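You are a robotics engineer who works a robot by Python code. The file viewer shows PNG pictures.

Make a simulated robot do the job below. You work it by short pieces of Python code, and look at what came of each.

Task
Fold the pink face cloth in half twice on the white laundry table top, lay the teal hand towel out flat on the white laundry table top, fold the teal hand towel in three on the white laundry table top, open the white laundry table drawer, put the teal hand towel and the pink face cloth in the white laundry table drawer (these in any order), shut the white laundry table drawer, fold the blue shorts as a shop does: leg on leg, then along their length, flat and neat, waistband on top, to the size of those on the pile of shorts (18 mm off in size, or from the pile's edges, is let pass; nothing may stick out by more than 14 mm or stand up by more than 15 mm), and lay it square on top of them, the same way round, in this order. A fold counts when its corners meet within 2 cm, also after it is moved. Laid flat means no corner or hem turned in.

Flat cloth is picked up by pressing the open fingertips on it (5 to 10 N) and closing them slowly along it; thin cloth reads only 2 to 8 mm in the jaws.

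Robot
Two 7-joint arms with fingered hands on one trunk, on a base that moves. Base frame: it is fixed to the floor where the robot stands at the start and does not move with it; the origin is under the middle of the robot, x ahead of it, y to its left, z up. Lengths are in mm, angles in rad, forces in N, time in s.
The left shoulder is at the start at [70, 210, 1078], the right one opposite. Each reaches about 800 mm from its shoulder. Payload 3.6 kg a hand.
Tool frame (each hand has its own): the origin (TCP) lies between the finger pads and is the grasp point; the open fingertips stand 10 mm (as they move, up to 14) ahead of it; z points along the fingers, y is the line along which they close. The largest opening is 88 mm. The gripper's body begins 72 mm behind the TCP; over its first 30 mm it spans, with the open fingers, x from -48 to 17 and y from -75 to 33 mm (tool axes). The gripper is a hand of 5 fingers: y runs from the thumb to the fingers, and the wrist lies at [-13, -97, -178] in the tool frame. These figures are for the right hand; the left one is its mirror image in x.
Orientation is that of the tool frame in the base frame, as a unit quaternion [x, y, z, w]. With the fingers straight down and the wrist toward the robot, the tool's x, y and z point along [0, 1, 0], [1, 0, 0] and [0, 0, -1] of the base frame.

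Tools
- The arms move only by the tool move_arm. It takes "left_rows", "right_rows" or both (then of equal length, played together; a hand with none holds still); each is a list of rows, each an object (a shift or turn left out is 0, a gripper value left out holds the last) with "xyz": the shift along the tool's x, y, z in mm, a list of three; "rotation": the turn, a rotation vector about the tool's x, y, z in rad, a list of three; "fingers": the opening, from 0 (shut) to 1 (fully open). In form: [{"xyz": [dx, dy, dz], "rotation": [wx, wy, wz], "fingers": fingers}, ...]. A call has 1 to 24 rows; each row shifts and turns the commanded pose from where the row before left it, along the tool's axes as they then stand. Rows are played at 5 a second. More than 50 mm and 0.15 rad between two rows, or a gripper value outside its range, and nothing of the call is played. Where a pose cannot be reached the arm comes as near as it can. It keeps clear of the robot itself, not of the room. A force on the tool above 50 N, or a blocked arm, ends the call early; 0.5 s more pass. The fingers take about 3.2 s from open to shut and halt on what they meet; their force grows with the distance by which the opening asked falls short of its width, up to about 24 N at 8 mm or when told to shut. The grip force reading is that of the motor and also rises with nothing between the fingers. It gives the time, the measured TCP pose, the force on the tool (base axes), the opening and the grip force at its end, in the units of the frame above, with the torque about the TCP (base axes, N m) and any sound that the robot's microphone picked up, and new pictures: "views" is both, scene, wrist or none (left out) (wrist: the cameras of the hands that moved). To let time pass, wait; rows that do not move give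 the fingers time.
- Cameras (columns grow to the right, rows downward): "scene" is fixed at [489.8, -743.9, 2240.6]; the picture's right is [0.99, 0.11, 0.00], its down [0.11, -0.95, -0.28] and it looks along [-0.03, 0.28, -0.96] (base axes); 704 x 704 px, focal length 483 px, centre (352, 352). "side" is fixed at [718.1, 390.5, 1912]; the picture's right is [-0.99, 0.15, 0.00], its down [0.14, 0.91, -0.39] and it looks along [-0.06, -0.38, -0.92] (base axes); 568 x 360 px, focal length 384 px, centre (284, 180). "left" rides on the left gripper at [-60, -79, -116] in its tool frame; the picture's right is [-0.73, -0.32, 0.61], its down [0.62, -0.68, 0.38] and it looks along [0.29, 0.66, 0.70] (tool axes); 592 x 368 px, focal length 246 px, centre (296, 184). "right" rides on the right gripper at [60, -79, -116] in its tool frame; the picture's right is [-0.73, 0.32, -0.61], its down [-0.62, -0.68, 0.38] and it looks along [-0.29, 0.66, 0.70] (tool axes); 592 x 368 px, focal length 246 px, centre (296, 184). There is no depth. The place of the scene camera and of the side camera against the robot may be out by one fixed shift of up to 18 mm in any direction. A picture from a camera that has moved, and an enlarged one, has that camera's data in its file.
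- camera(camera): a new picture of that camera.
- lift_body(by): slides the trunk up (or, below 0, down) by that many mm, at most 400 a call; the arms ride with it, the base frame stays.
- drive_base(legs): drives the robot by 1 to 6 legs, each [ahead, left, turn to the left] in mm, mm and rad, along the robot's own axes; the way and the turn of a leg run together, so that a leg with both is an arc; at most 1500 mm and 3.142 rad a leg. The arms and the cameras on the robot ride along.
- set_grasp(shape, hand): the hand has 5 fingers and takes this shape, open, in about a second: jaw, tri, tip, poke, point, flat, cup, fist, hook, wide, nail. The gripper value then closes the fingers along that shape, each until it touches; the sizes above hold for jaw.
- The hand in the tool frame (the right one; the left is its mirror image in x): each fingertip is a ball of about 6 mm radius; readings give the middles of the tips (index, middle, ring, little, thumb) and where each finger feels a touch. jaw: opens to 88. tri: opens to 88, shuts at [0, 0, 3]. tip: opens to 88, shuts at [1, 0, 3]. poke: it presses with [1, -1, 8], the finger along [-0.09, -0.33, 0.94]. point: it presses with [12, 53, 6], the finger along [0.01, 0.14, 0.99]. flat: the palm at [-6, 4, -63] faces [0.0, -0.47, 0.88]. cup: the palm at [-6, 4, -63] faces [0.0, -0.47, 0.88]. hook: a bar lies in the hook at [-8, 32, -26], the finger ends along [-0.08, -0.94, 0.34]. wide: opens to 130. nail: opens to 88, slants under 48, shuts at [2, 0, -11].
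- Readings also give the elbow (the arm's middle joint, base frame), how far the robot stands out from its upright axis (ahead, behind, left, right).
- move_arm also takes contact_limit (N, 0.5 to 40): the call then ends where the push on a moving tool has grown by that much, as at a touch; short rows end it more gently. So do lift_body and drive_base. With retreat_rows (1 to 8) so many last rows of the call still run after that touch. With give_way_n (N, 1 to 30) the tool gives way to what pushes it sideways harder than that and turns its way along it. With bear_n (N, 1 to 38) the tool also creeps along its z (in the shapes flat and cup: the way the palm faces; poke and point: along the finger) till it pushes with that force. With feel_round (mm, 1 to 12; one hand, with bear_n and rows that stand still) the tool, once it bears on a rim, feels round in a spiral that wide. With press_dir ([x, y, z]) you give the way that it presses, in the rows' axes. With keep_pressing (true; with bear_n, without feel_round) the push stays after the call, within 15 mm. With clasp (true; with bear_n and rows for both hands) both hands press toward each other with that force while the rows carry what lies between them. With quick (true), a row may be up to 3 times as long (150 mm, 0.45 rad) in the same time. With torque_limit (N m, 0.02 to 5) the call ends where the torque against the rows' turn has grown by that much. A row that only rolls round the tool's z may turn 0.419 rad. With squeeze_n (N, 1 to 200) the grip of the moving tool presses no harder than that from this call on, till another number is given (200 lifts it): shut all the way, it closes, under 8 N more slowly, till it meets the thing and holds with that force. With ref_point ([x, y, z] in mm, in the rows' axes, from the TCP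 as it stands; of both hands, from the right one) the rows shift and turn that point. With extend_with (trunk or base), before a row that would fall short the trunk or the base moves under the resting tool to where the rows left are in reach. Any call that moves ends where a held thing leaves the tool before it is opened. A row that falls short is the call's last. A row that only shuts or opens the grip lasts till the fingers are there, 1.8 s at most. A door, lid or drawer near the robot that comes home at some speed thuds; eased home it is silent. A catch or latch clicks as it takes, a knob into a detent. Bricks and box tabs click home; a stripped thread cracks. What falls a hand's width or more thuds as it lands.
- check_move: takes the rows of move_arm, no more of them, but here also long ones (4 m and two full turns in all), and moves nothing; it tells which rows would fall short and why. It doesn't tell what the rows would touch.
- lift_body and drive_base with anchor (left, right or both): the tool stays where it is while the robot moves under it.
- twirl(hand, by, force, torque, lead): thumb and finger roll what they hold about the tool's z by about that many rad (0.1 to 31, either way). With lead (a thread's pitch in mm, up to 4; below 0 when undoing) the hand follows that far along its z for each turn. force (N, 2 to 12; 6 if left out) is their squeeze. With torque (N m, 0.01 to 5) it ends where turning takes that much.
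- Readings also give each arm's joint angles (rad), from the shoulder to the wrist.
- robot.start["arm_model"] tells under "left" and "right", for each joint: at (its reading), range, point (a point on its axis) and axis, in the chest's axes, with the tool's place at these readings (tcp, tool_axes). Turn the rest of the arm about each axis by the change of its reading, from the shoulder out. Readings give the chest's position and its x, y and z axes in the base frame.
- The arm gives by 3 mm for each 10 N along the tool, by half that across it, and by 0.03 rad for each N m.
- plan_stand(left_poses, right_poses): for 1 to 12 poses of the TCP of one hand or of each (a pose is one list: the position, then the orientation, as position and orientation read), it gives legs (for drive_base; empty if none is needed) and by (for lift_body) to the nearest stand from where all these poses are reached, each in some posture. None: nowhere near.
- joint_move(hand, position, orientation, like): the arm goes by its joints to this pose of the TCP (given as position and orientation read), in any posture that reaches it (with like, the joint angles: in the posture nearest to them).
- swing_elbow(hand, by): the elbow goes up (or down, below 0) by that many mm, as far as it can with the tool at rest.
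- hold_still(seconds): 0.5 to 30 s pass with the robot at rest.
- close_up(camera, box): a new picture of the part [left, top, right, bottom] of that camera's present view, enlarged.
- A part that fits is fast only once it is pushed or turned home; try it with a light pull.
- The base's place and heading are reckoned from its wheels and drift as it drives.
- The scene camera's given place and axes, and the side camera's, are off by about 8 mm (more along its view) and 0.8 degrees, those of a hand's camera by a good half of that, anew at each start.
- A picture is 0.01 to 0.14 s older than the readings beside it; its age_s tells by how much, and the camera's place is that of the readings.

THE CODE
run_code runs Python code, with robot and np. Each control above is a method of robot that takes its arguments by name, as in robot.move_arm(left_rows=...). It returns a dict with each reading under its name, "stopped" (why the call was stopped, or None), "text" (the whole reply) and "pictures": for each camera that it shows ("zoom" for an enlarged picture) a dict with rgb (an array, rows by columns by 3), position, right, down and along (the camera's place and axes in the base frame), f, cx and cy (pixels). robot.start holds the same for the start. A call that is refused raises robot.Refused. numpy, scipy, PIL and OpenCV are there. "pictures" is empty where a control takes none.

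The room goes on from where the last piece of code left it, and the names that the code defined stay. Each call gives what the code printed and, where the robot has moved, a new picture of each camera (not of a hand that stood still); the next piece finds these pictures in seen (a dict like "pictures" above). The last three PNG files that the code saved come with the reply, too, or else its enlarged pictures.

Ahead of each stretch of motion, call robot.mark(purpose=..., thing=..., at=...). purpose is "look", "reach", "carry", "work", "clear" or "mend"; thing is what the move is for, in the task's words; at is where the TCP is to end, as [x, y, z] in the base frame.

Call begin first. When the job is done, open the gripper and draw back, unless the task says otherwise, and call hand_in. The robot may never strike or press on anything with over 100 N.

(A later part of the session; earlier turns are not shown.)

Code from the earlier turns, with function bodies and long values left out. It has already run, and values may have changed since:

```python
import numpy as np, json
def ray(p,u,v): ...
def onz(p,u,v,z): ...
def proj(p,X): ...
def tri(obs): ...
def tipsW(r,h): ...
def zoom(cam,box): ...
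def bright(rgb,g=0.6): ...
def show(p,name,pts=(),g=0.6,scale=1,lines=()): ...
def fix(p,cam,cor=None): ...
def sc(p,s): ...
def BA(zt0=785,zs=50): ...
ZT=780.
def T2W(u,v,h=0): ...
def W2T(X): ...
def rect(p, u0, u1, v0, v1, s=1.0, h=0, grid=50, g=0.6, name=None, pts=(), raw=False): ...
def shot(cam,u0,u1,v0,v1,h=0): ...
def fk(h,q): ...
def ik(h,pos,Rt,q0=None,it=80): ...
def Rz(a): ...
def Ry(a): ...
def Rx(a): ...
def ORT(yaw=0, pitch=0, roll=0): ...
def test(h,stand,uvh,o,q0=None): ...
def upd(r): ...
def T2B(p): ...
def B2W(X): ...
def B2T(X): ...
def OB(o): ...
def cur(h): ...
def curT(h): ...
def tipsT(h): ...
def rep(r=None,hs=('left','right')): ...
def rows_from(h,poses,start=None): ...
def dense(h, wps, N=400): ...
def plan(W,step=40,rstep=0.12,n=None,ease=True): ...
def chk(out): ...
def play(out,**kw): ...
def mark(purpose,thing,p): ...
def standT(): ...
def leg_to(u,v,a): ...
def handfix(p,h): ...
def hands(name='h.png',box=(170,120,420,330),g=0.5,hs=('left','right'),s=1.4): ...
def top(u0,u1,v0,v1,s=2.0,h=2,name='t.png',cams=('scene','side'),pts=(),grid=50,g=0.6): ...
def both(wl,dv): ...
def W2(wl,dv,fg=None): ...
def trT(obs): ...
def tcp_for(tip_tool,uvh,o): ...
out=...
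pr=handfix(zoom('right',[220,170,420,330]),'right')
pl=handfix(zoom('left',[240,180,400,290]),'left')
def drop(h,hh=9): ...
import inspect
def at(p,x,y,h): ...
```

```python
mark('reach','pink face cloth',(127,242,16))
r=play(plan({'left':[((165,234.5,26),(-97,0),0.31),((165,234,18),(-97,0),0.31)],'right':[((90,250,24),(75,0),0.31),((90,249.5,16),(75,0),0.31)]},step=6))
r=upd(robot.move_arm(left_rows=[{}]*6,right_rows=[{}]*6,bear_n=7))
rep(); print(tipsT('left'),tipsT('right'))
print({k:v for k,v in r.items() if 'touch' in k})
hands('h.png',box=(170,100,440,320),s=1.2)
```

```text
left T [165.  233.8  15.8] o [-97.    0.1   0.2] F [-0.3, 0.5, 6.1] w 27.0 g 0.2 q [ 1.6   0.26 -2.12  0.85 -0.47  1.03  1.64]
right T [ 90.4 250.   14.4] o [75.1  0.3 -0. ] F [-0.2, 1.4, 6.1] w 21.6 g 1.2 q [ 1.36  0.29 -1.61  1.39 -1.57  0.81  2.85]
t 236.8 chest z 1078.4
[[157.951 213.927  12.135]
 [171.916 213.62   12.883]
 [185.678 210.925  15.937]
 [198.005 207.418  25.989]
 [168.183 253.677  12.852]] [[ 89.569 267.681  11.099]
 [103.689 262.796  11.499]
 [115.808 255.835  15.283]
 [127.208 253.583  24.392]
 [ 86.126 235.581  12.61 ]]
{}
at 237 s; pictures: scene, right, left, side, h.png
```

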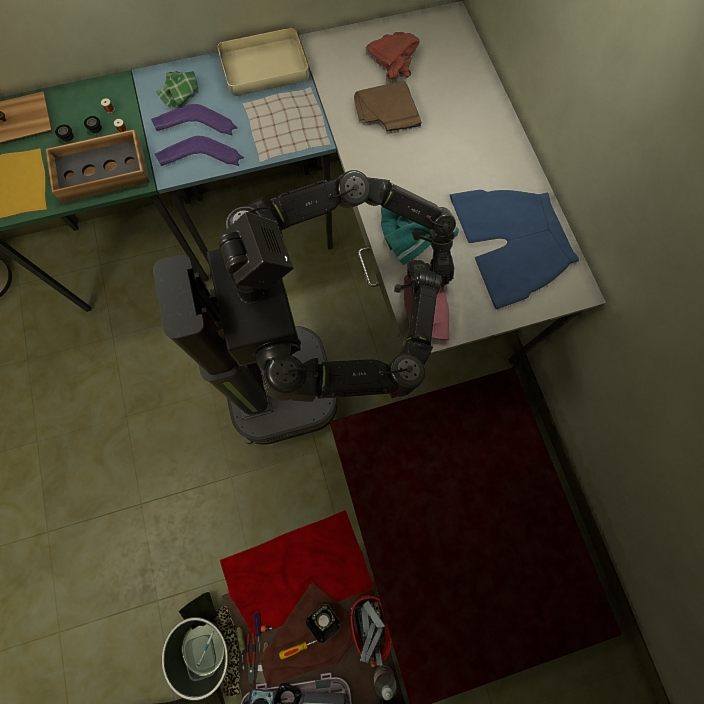

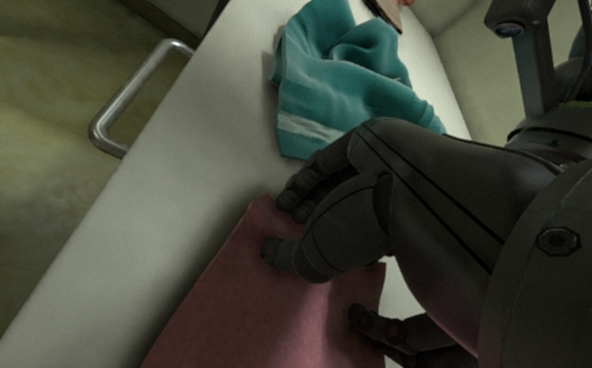

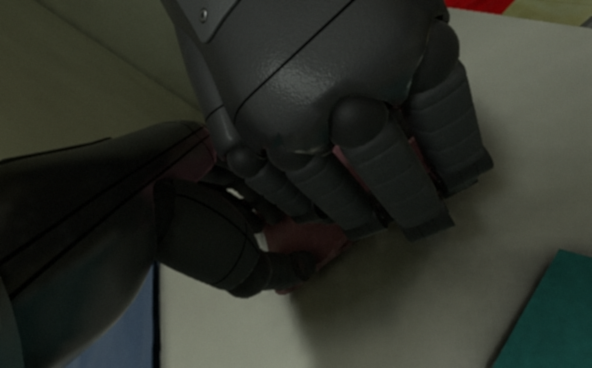

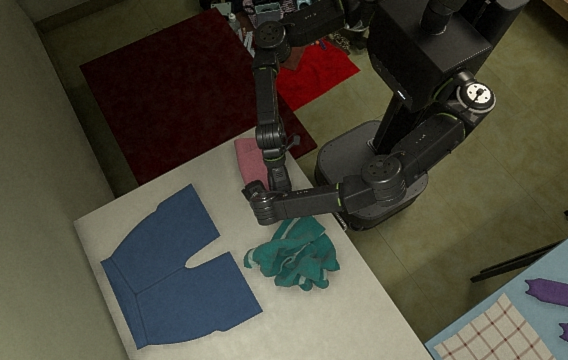

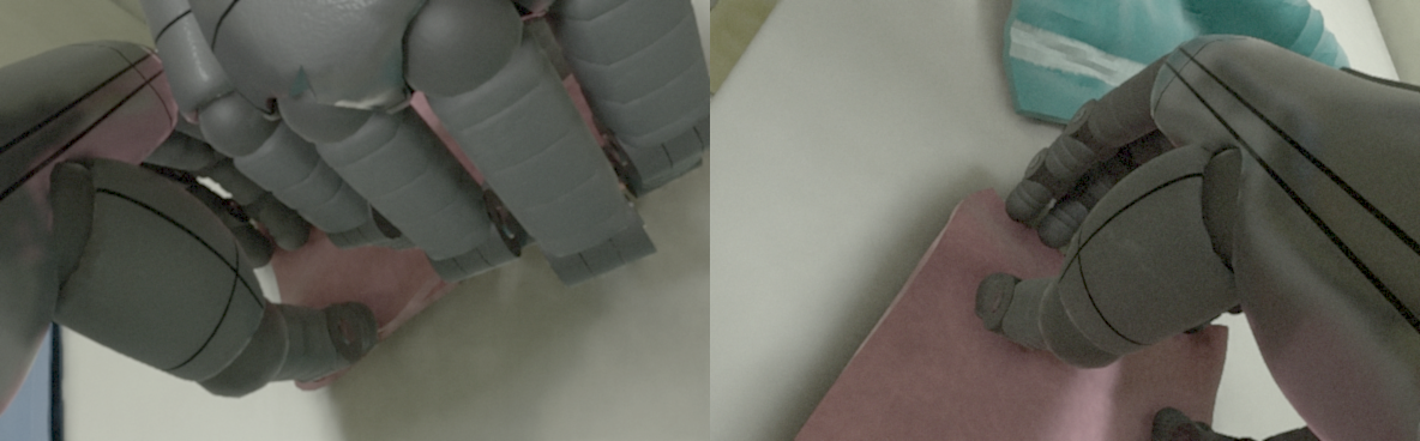

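```python
mark('reach','pink face cloth',(88,249,15))
print(r['text'][-900:])
r=play(plan({'right':[((88.5,249.5,20),(77,0),0.36)]},n=3,ease=False))
print(tipsT('right'))
r=upd(robot.move_arm(right_rows=[{'xyz':[0,0,2]},{'xyz':[0,0,1.5]}]+[{}]*5,bear_n=7))
rep(); print(tipsT('right'))
hands('h.png',box=(170,100,440,320),s=1.2)
```

```text
0, 70.0, 1072.0]
right_position: [655.4, -46.5, 794.4]
right_orientation: [-0.069, 0.998, 0.003, 0.0]
right_force: [-0.2, 1.4, 6.1]
right_mean force: [0.05, 0.21, 5.0]
right_ft_torque: [0.05, -0.05, 0.0]
right_gripper_width: 21.6
right_grasp_force: 1.2
right_shape: jaw
right_fingertips: [[5.3, 16.9, 3.4], [-9.6, 15.8, 3.0], [-23.1, 12.2, -0.8], [-34.7, 13.0, -9.9], [0.4, -15.0, 1.7]]
right_joint angles: [1.365, 0.286, -1.609, 1.386, -1.573, 0.806, 2.848]
right_elbow: [629.0, -428.0, 1016.0]
left joints allow a turn about the tool's z of: [0.175, -0.873]
right joints allow a turn about the tool's z of: [0.0, -0.873]
trunk travel left (down, up): [-614.0, 326.0]
robot x, y, heading: [188.3, -313.8, 0.384]
stands out: [680.0, 270.0, 340.0, 330.0]
chest position: [192.0, -313.5, 1078.4]
chest axes: [[0.9282, 0.3722, -0.0025], [-0.3722, 0.9282, -0.0003], [0.0022, 0.0012, 1.0]]
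stops so far: 1
[[ 87.556 268.545  13.964]
 [101.596 265.344  14.462]
 [114.646 258.372  15.767]
 [127.027 256.407  27.563]
 [ 85.539 233.785  15.132]]
left T [165.  233.7  15.5] o [-97.    0.3   0.2] F [0.2, 1.1, 7.0] w 27.0 g 0.0 q [ 1.6   0.26 -2.12  0.85 -0.47  1.03  1.64]
right T [ 88.5 250.2  14.2] o [76.8  0.1 -0.1] F [0.3, 0.6, 6.9] w 24.0 g 0.3 q [ 1.36  0.28 -1.6   1.38 -1.56  0.82  2.81]
t 240.8 chest z 1078.4
[[ 87.417 267.826  10.82 ]
 [101.443 265.448  11.552]
 [114.313 257.282  12.274]
 [126.672 255.787  25.003]
 [ 84.273 233.532  12.068]]
at 241 s; pictures: scene, side, h.png
```

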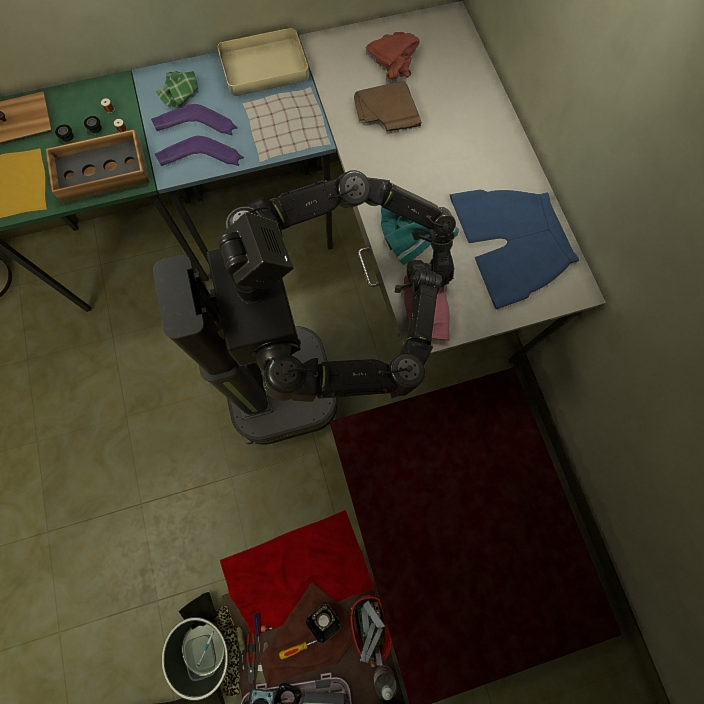

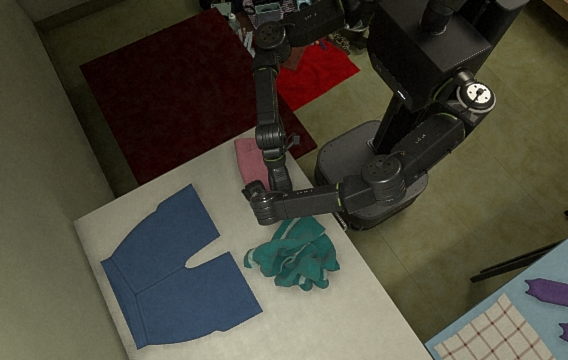

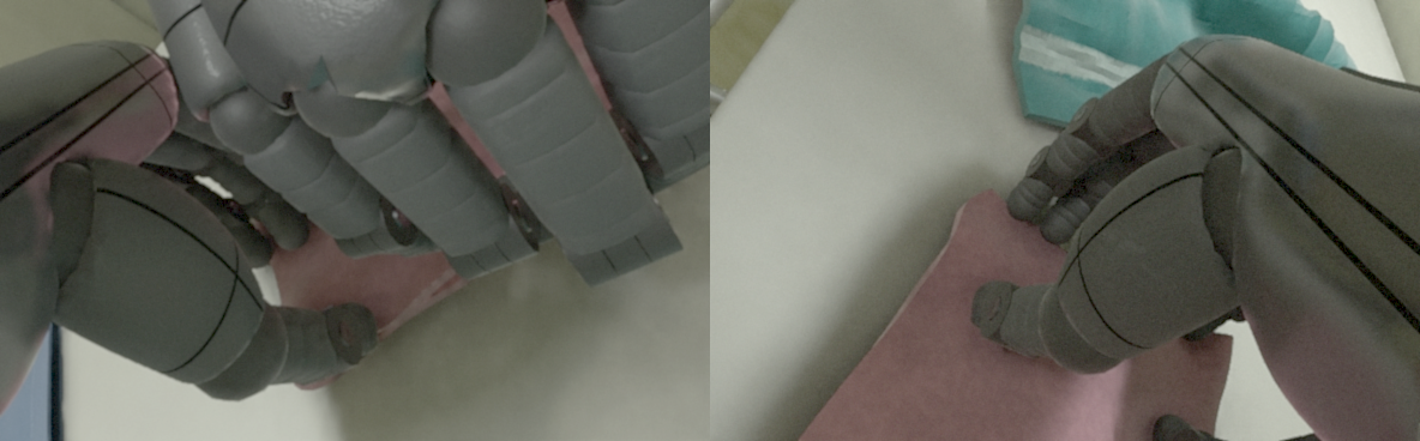

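```python
rep()
mark('reach','pink face cloth',(127,242,15))
Lr=[{'fingers':fo} for fo in (0.25,0.19,0.13,0.07,0.0,0.0,0.0,0.0)]
Rr=[{'fingers':fo} for fo in (0.22,0.17,0.12,0.06,0.0,0.0,0.0,0.0)]
r=upd(robot.move_arm(left_rows=Lr,right_rows=Rr,squeeze_n=8,bear_n=7))
rep(); print(tipsT('left'),tipsT('right'))
hands('h.png',box=(170,100,440,320),s=1.2)
```

```text
left T [165.  233.7  15.5] o [-97.    0.3   0.2] F [0.2, 1.1, 7.0] w 27.0 g 0.0 q [ 1.6   0.26 -2.12  0.85 -0.47  1.03  1.64]
right T [ 88.5 250.2  14.2] o [76.8  0.1 -0.1] F [0.3, 0.6, 6.9] w 24.0 g 0.3 q [ 1.36  0.28 -1.6   1.38 -1.56  0.82  2.81]
t 240.8 chest z 1078.4
left T [164.4 233.2  14.8] o [-97.    0.2   0.1] F [0.4, -0.6, 7.8] w 11.7 g 7.8 q [ 1.59  0.26 -2.11  0.84 -0.47  1.03  1.64]
right T [ 88.6 250.7  14. ] o [76.8  0.2 -0.2] F [0.5, 2.2, 8.1] w 10.8 g 7.7 q [ 1.36  0.28 -1.6   1.38 -1.56  0.82  2.81]
t 243.3 chest z 1078.4
[[157.883 223.313  11.737]
 [172.426 219.511  12.567]
 [186.555 224.631  14.458]
 [198.286 221.012  24.384]
 [162.945 241.539  13.562]] [[ 85.941 262.027  10.416]
 [101.434 260.639  10.79 ]
 [113.259 251.993  12.728]
 [125.095 251.01   25.085]
 [ 86.266 244.683  12.673]]
at 243 s; pictures: scene, right, left, side, h.png
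```

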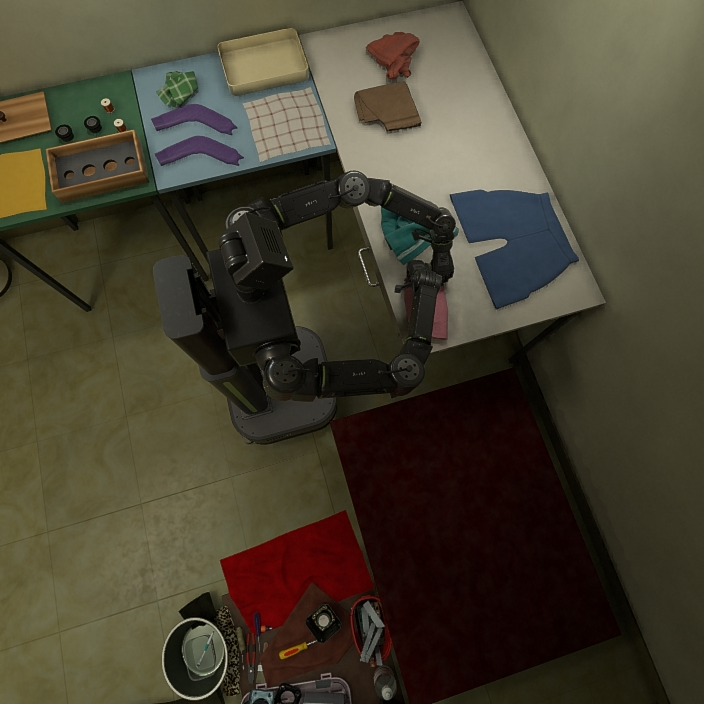

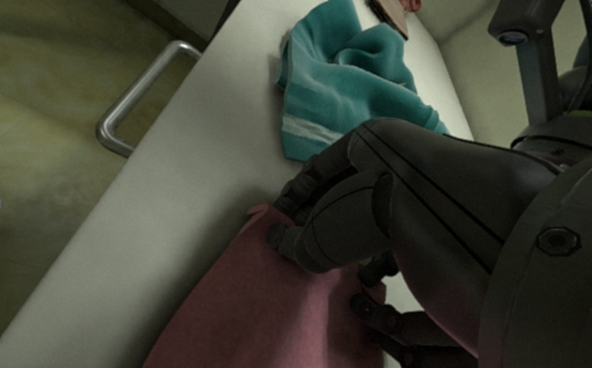

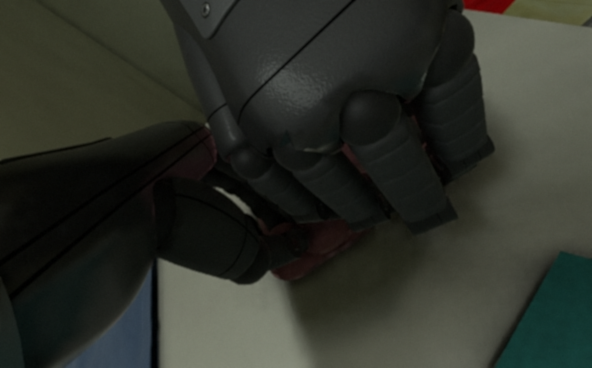

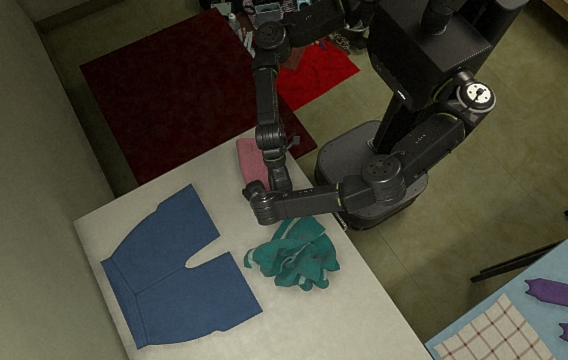

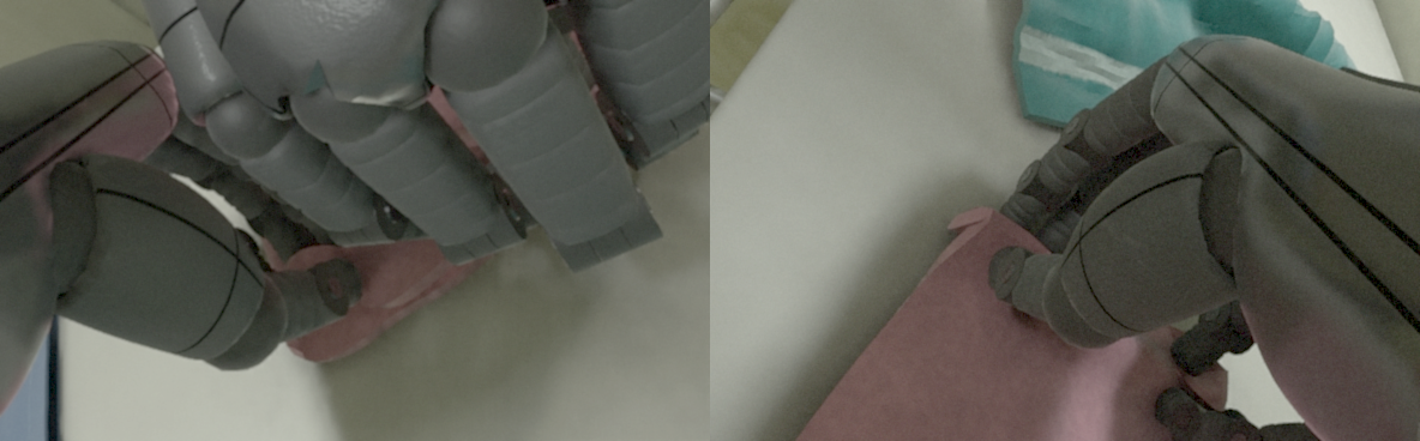

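```python
mark('work','pink face cloth',(125,232,50))
r=play(plan({'left':[((164,232,26),(-97,0),0),((162.5,224,52),(-97,0),0)],'right':[((88.5,249,25),(76,0),0),((87,241,51),(75,0),0)]},step=8))
rep(); print(tipsT('left'),tipsT('right'))
hands('h.png',box=(170,100,440,340),s=1.2)
top(0,260,0,330,2.6,8,'t.png')
```

```text
left T [163.9 224.6  49.6] o [-97.   -0.3   0. ] F [-0.1, 0.4, 0.3] w 7.8 g 7.7 q [ 1.68  0.27 -2.12  0.91 -0.48  1.04  1.71]
right T [ 87.6 240.2  47.4] o [75.4 -0.3  0.1] F [0.2, 0.3, -0.8] w 7.8 g 7.7 q [ 1.42  0.33 -1.58  1.45 -1.55  0.87  2.88]
t 246.0 chest z 1078.3
[[157.426 218.005  46.451]
 [171.657 214.936  47.556]
 [186.384 217.544  49.594]
 [199.373 215.081  59.299]
 [163.426 231.56   48.839]] [[ 85.131 251.547  43.752]
 [ 99.642 246.944  44.92 ]
 [110.656 239.634  45.815]
 [122.616 237.827  57.678]
 [ 86.287 235.346  46.329]]
at 246 s; pictures: scene, right, left, side, h.png, t.png
```

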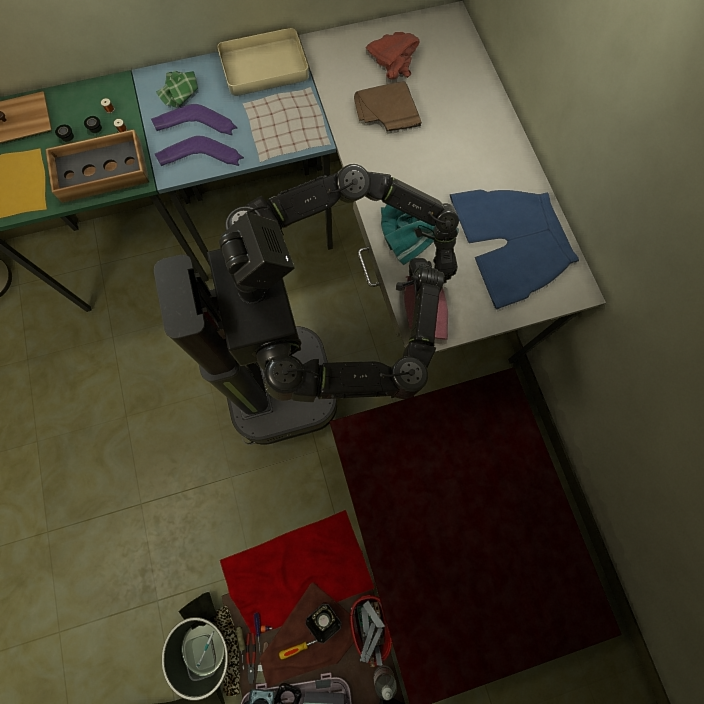

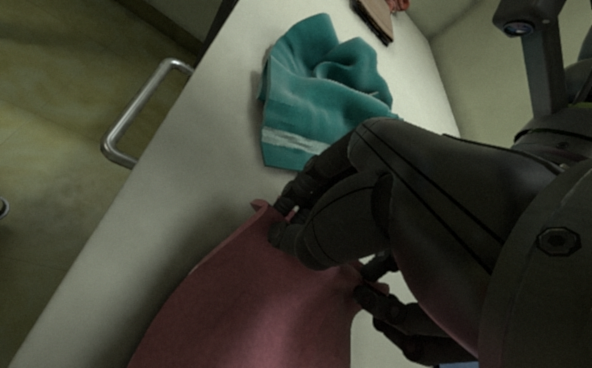

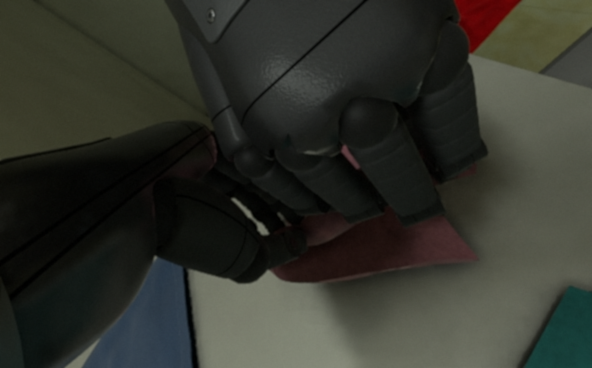

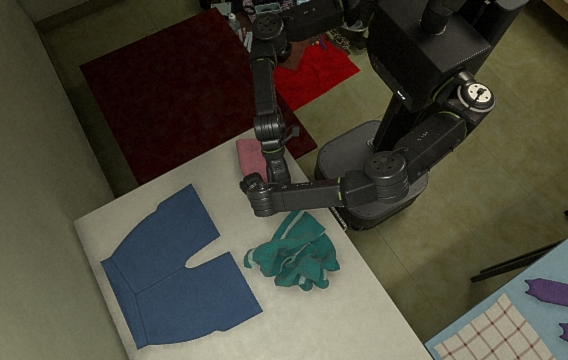

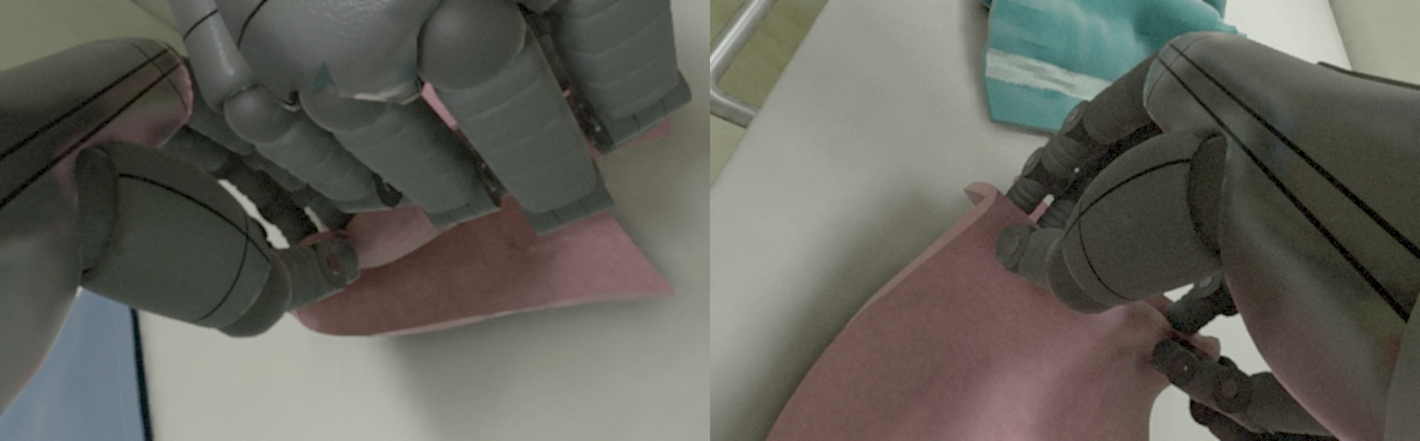

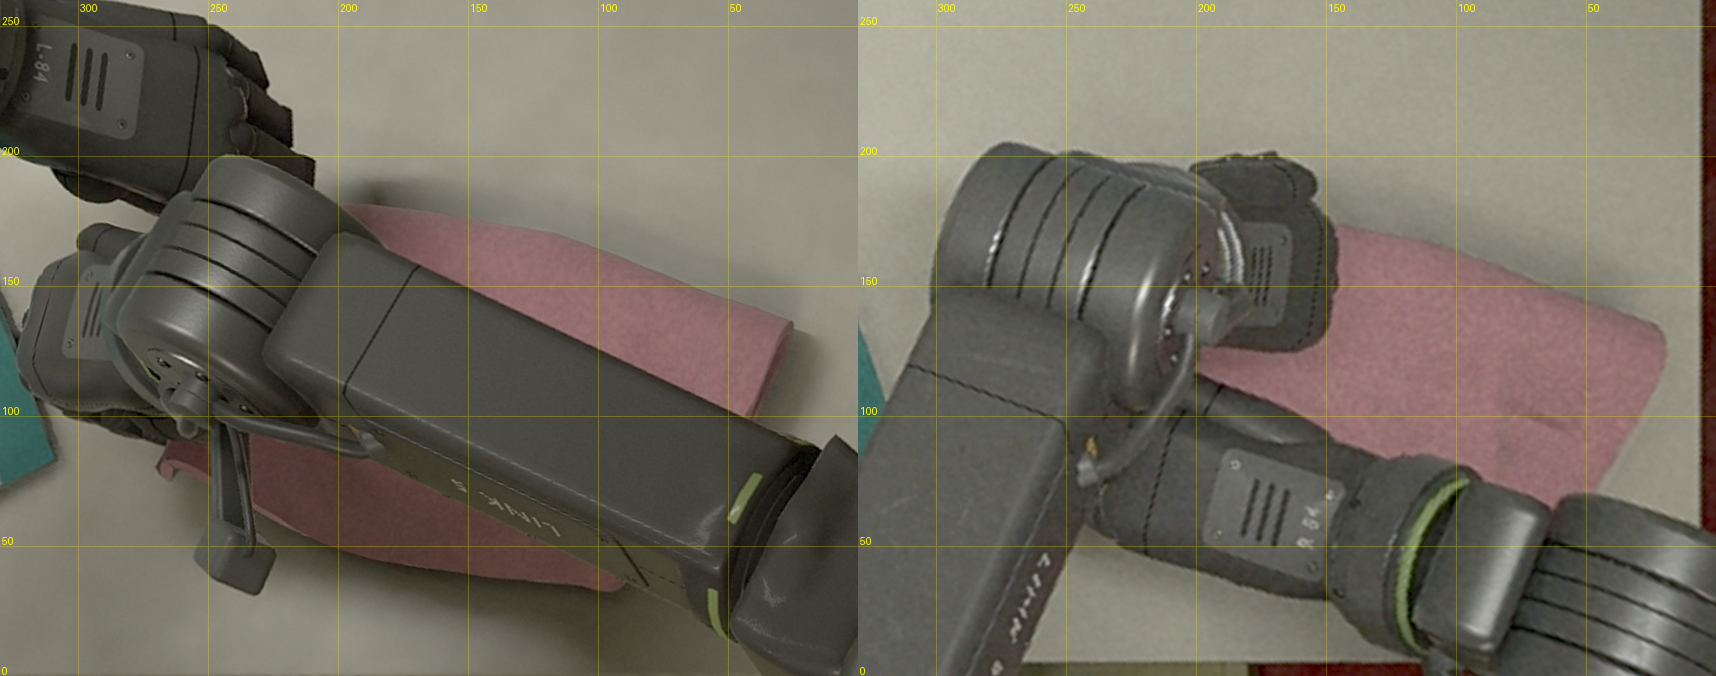

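```python
mark('work','pink face cloth',(112,140,85))
out=plan({'left':[((160,200,78),(-98,0),0),((154,160,92),(-100,0),0),((149,122,86),(-102,0),0)],
          'right':[((85,219,72),(75,0),0),((80,183,84),(74,0),0),((76,148,78),(73,0),0)]},step=16)
c_=chk(out)
if 'every row is in reach' in c_['text']:
    r=play(out)
    rep()
    hands('h.png',box=(100,60,500,360),s=1.1)
    top(0,260,0,330,2.6,8,'t.png')
```

```text
10 rows: every row is in reach
left fingertips at the last pose, as now bent (base frame): [[756.0, -150.0, 863.0], [770.0, -149.0, 864.0], [783.0, -141.0, 866.0], [796.0, -140.0, 876.0], [757.0, -135.0, 865.0]]
right fingertips at the last pose, as now bent (base frame): [[675.0, -137.0, 856.0], [690.0, -136.0, 856.0], [703.0, -139.0, 858.0], [715.0, -136.0, 870.0], [681.0, -151.0, 858.0]]
left T [149.4 122.4  85.9] o [-101.7   -0.1   -0.2] F [-0.8, 1.1, 0.8] w 7.8 g 8.2 q [ 1.7   0.03 -2.07  0.77 -0.47  1.11  1.8 ]
right T [ 75.6 147.8  78.6] o [72.9 -0.1  0.1] F [0.0, 0.0, 0.0] w 7.8 g 7.9 q [ 1.46  0.62 -1.54  1.69 -1.51  0.92  2.87]
t 249.2 chest z 1078.3
at 249 s; pictures: scene, right, left, side, h.png, t.png
```

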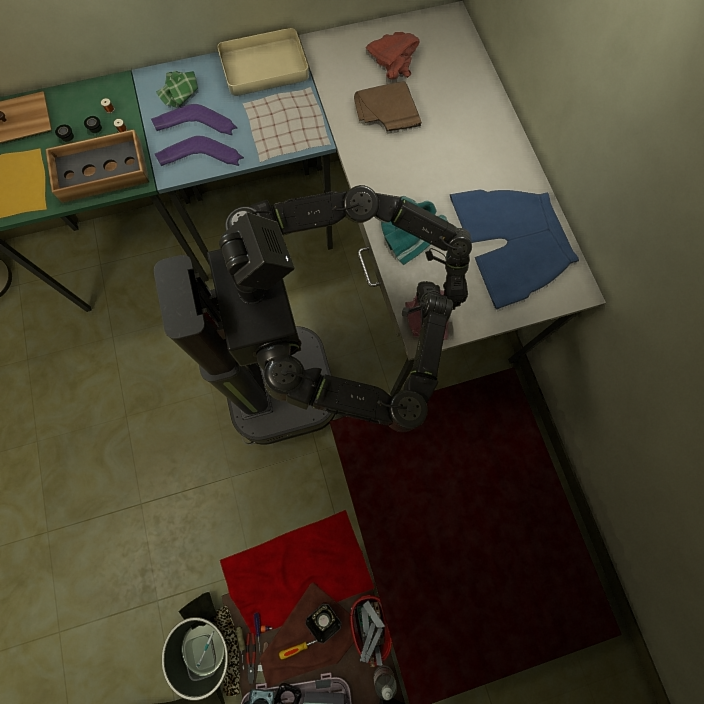

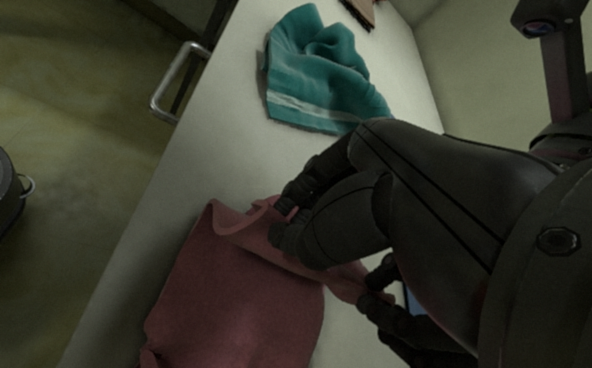

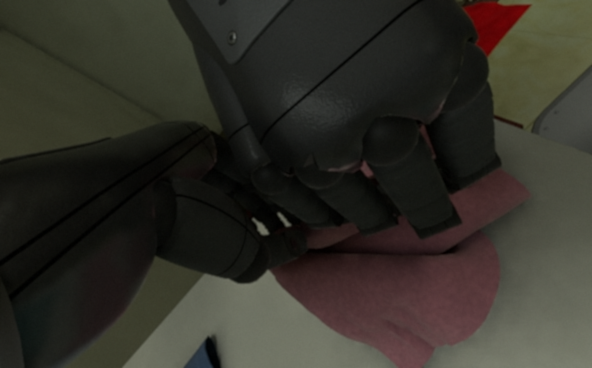

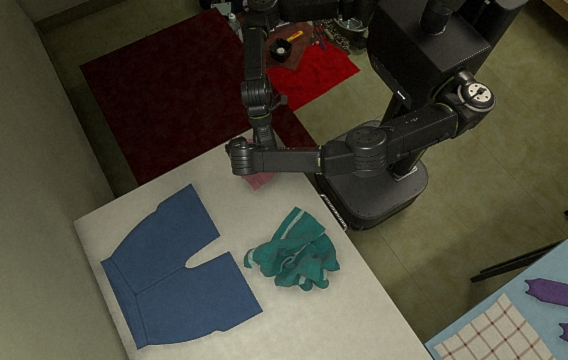

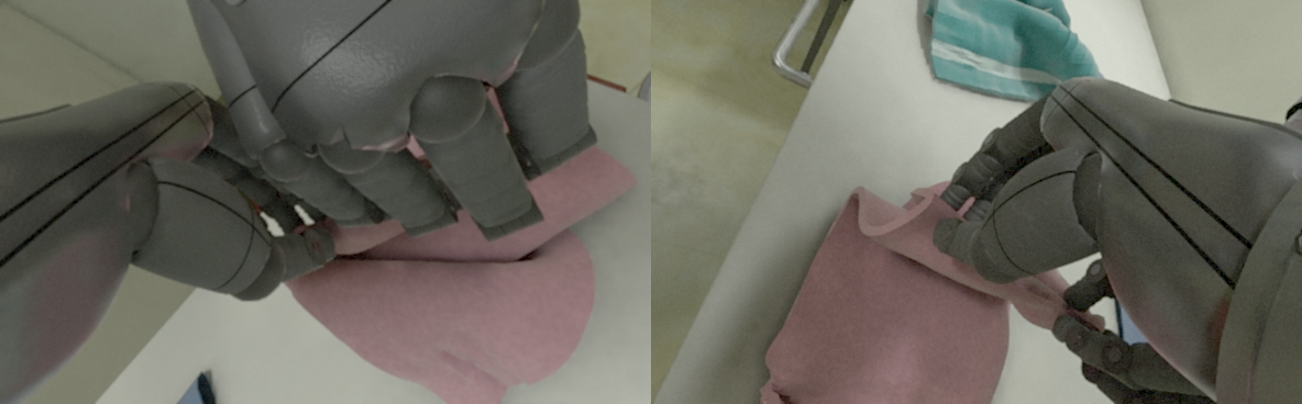

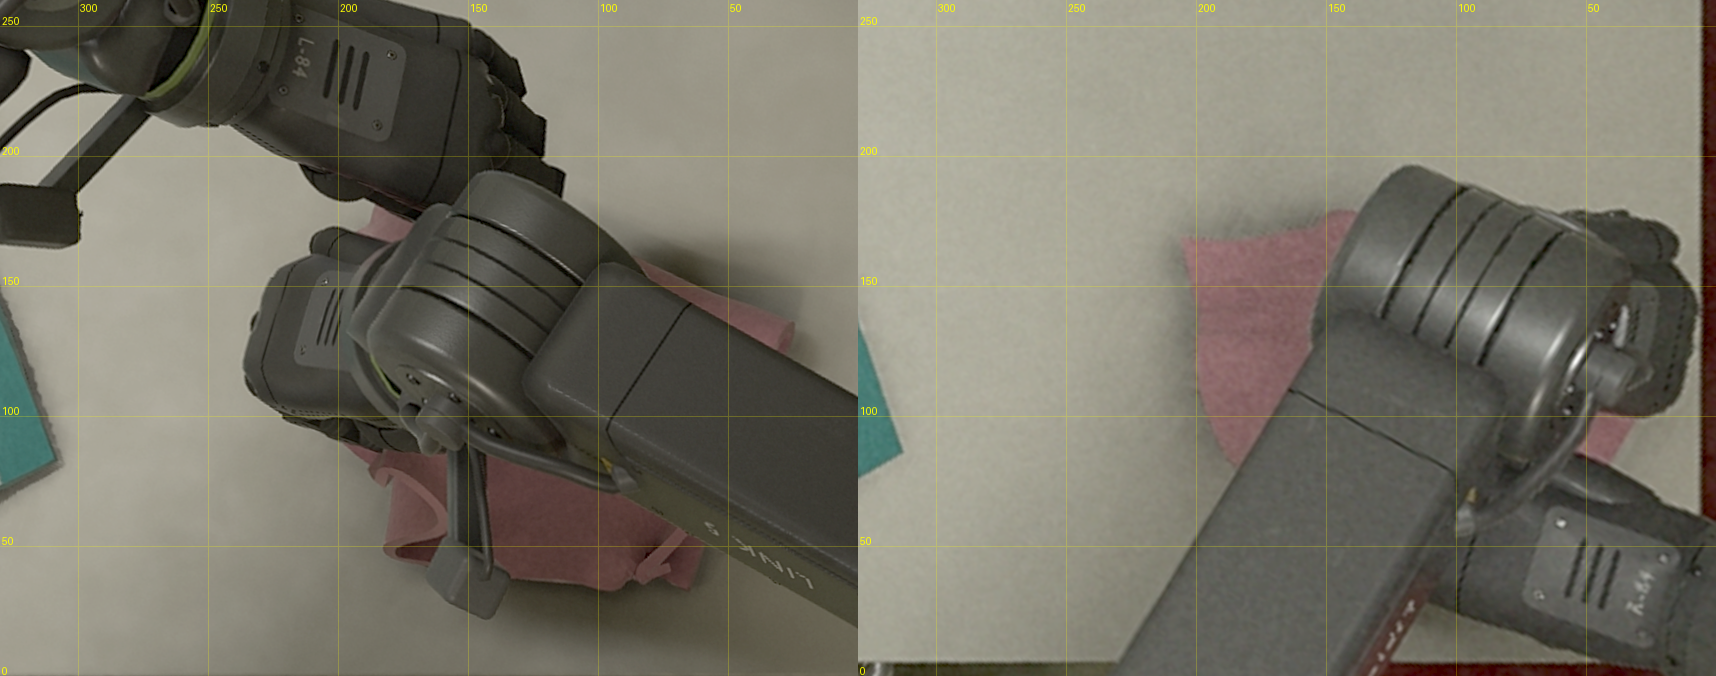

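```python
pl=handfix(zoom('left',[220,130,592,368]),'left')
pr=handfix(zoom('right',[100,170,420,368]),'right')
pd=shot('side',20,220,20,240,20)
show(pl,'a.png',g=0.45,scale=1.6); show(pr,'b.png',g=0.45,scale=1.6); show(pd,'c.png',g=0.5,scale=1.6)
```

```text
at 249 s; pictures: a.png, b.png, c.png
```

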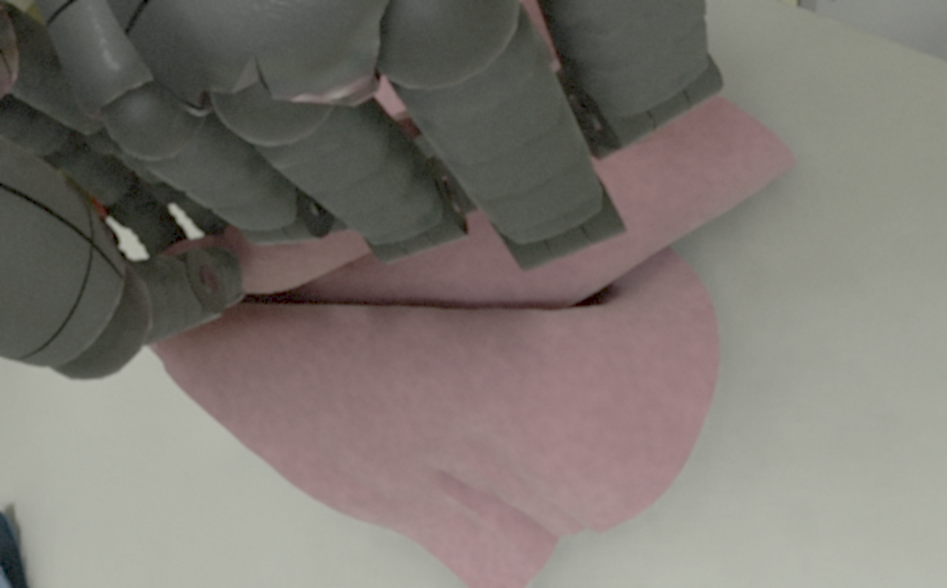

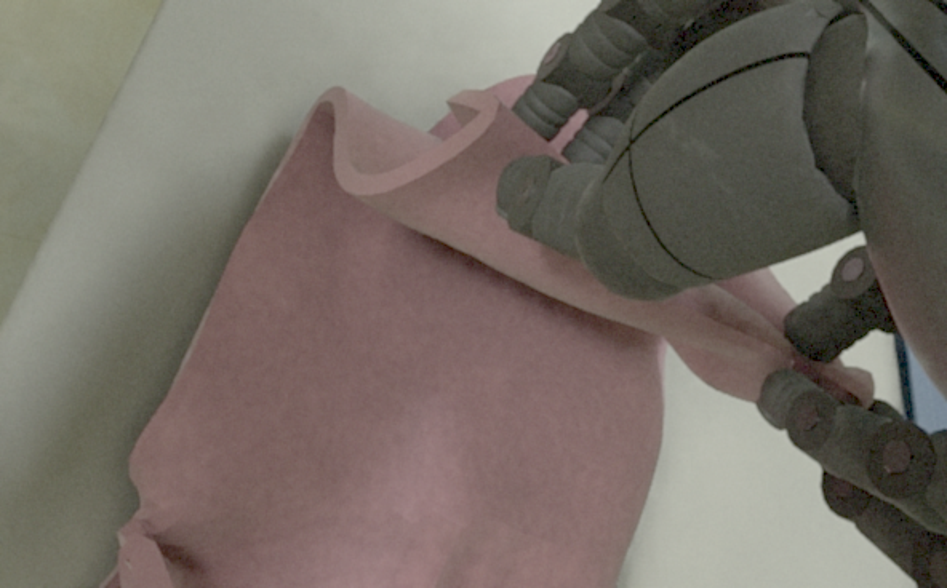

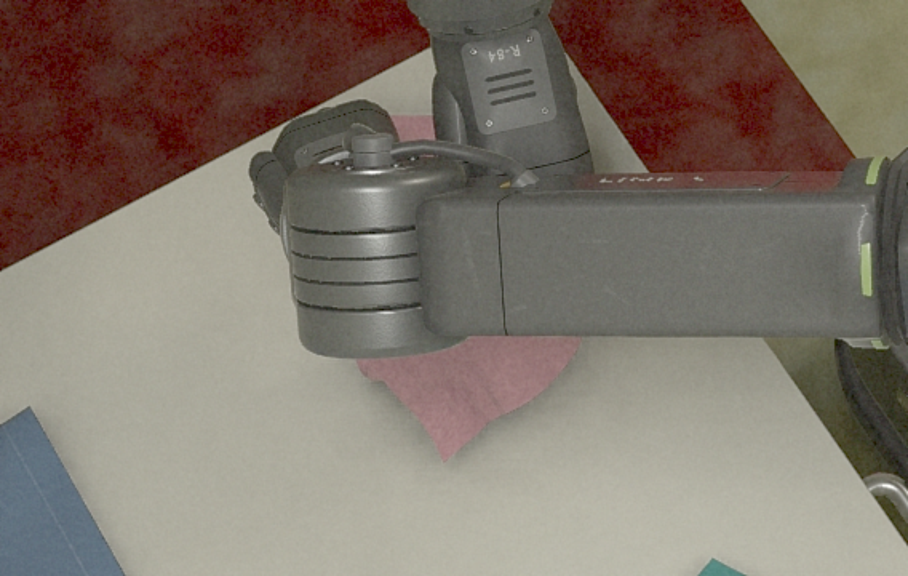

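```python
mark('work','pink face cloth',(107,92,30))
out=plan({'left':[((146,98,66),(-103,0),0),((143,78,34),(-104,0),0)],
          'right':[((73,124,60),(73,0),0),((70,105,30),(73,0),0)]},step=14)
c_=chk(out)
if 'every row is in reach' in c_['text']:
    r=play(out)
    rep()
    hands('h.png',box=(100,60,500,360),s=1.1)
    top(0,260,0,330,2.6,8,'t.png')
```

```text
7 rows: every row is in reach
left fingertips at the last pose, as now bent (base frame): [[767.0, -194.0, 811.0], [781.0, -193.0, 812.0], [794.0, -186.0, 814.0], [807.0, -185.0, 824.0], [769.0, -178.0, 813.0]]
right fingertips at the last pose, as now bent (base frame): [[686.0, -179.0, 807.0], [701.0, -178.0, 807.0], [714.0, -181.0, 809.0], [726.0, -178.0, 821.0], [692.0, -193.0, 809.0]]
left T [143.5  77.3  34.3] o [-104.    -0.1    0.4] F [0.3, 0.3, 0.8] w 7.8 g 7.8 q [ 1.52 -0.15 -1.95  0.49 -0.61  1.15  1.74]
right T [ 68.9 104.8  30. ] o [72.9 -0.1  0. ] F [1.0, -0.3, 0.3] w 7.5 g 8.3 q [ 1.36  0.72 -1.56  1.71 -1.52  0.85  2.75]
t 251.8 chest z 1078.4
at 252 s; pictures: scene, right, left, side, h.png, t.png
```

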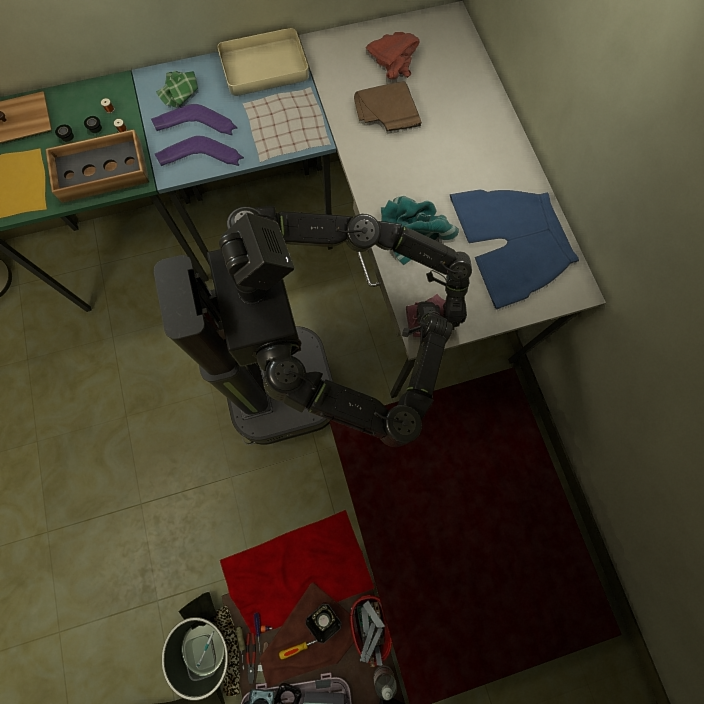

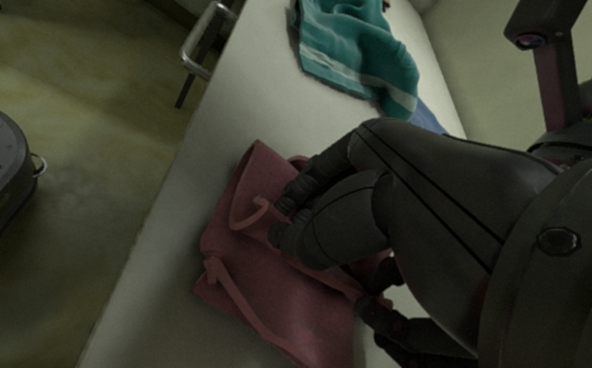

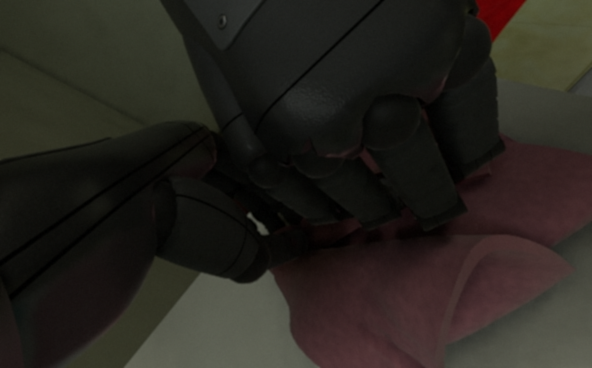

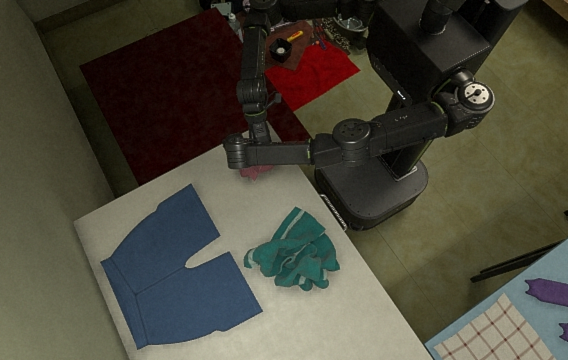

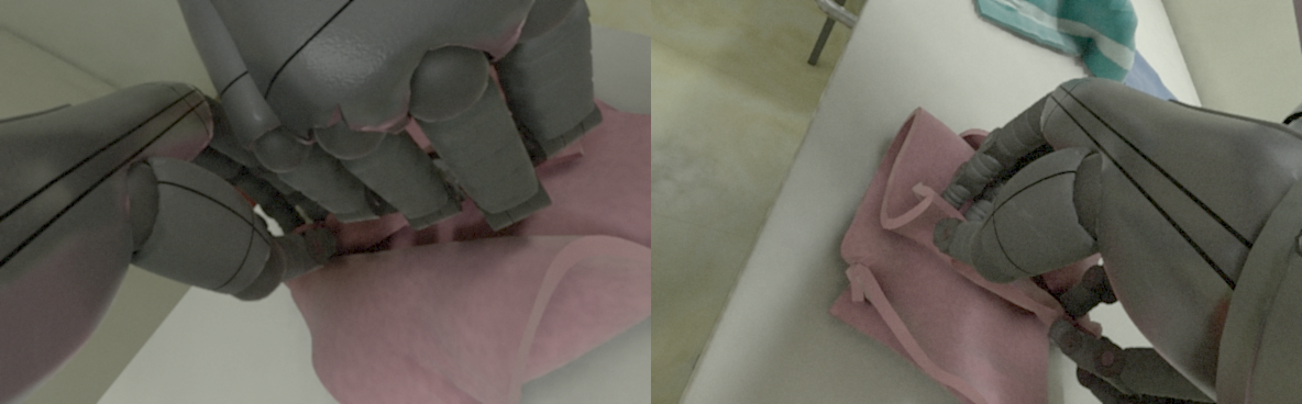

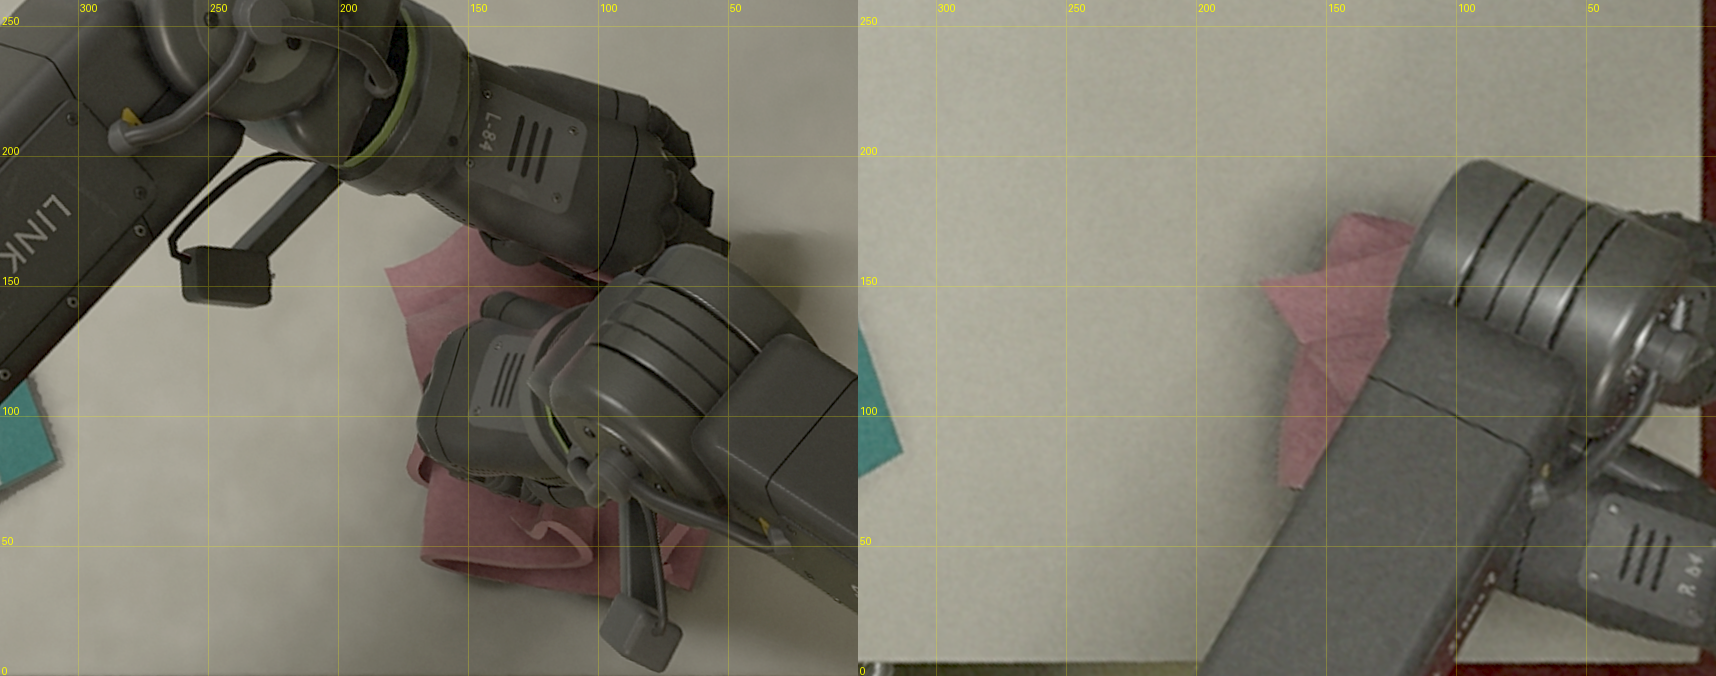

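```python
pr=handfix(zoom('right',[130,130,400,300]),'right')
ps=shot('scene',20,90,55,175,20)
show(pr,'a.png',g=0.45,scale=1.6); show(ps,'b.png',g=0.5,scale=1.4)
```

```text
at 252 s; pictures: a.png, b.png
```

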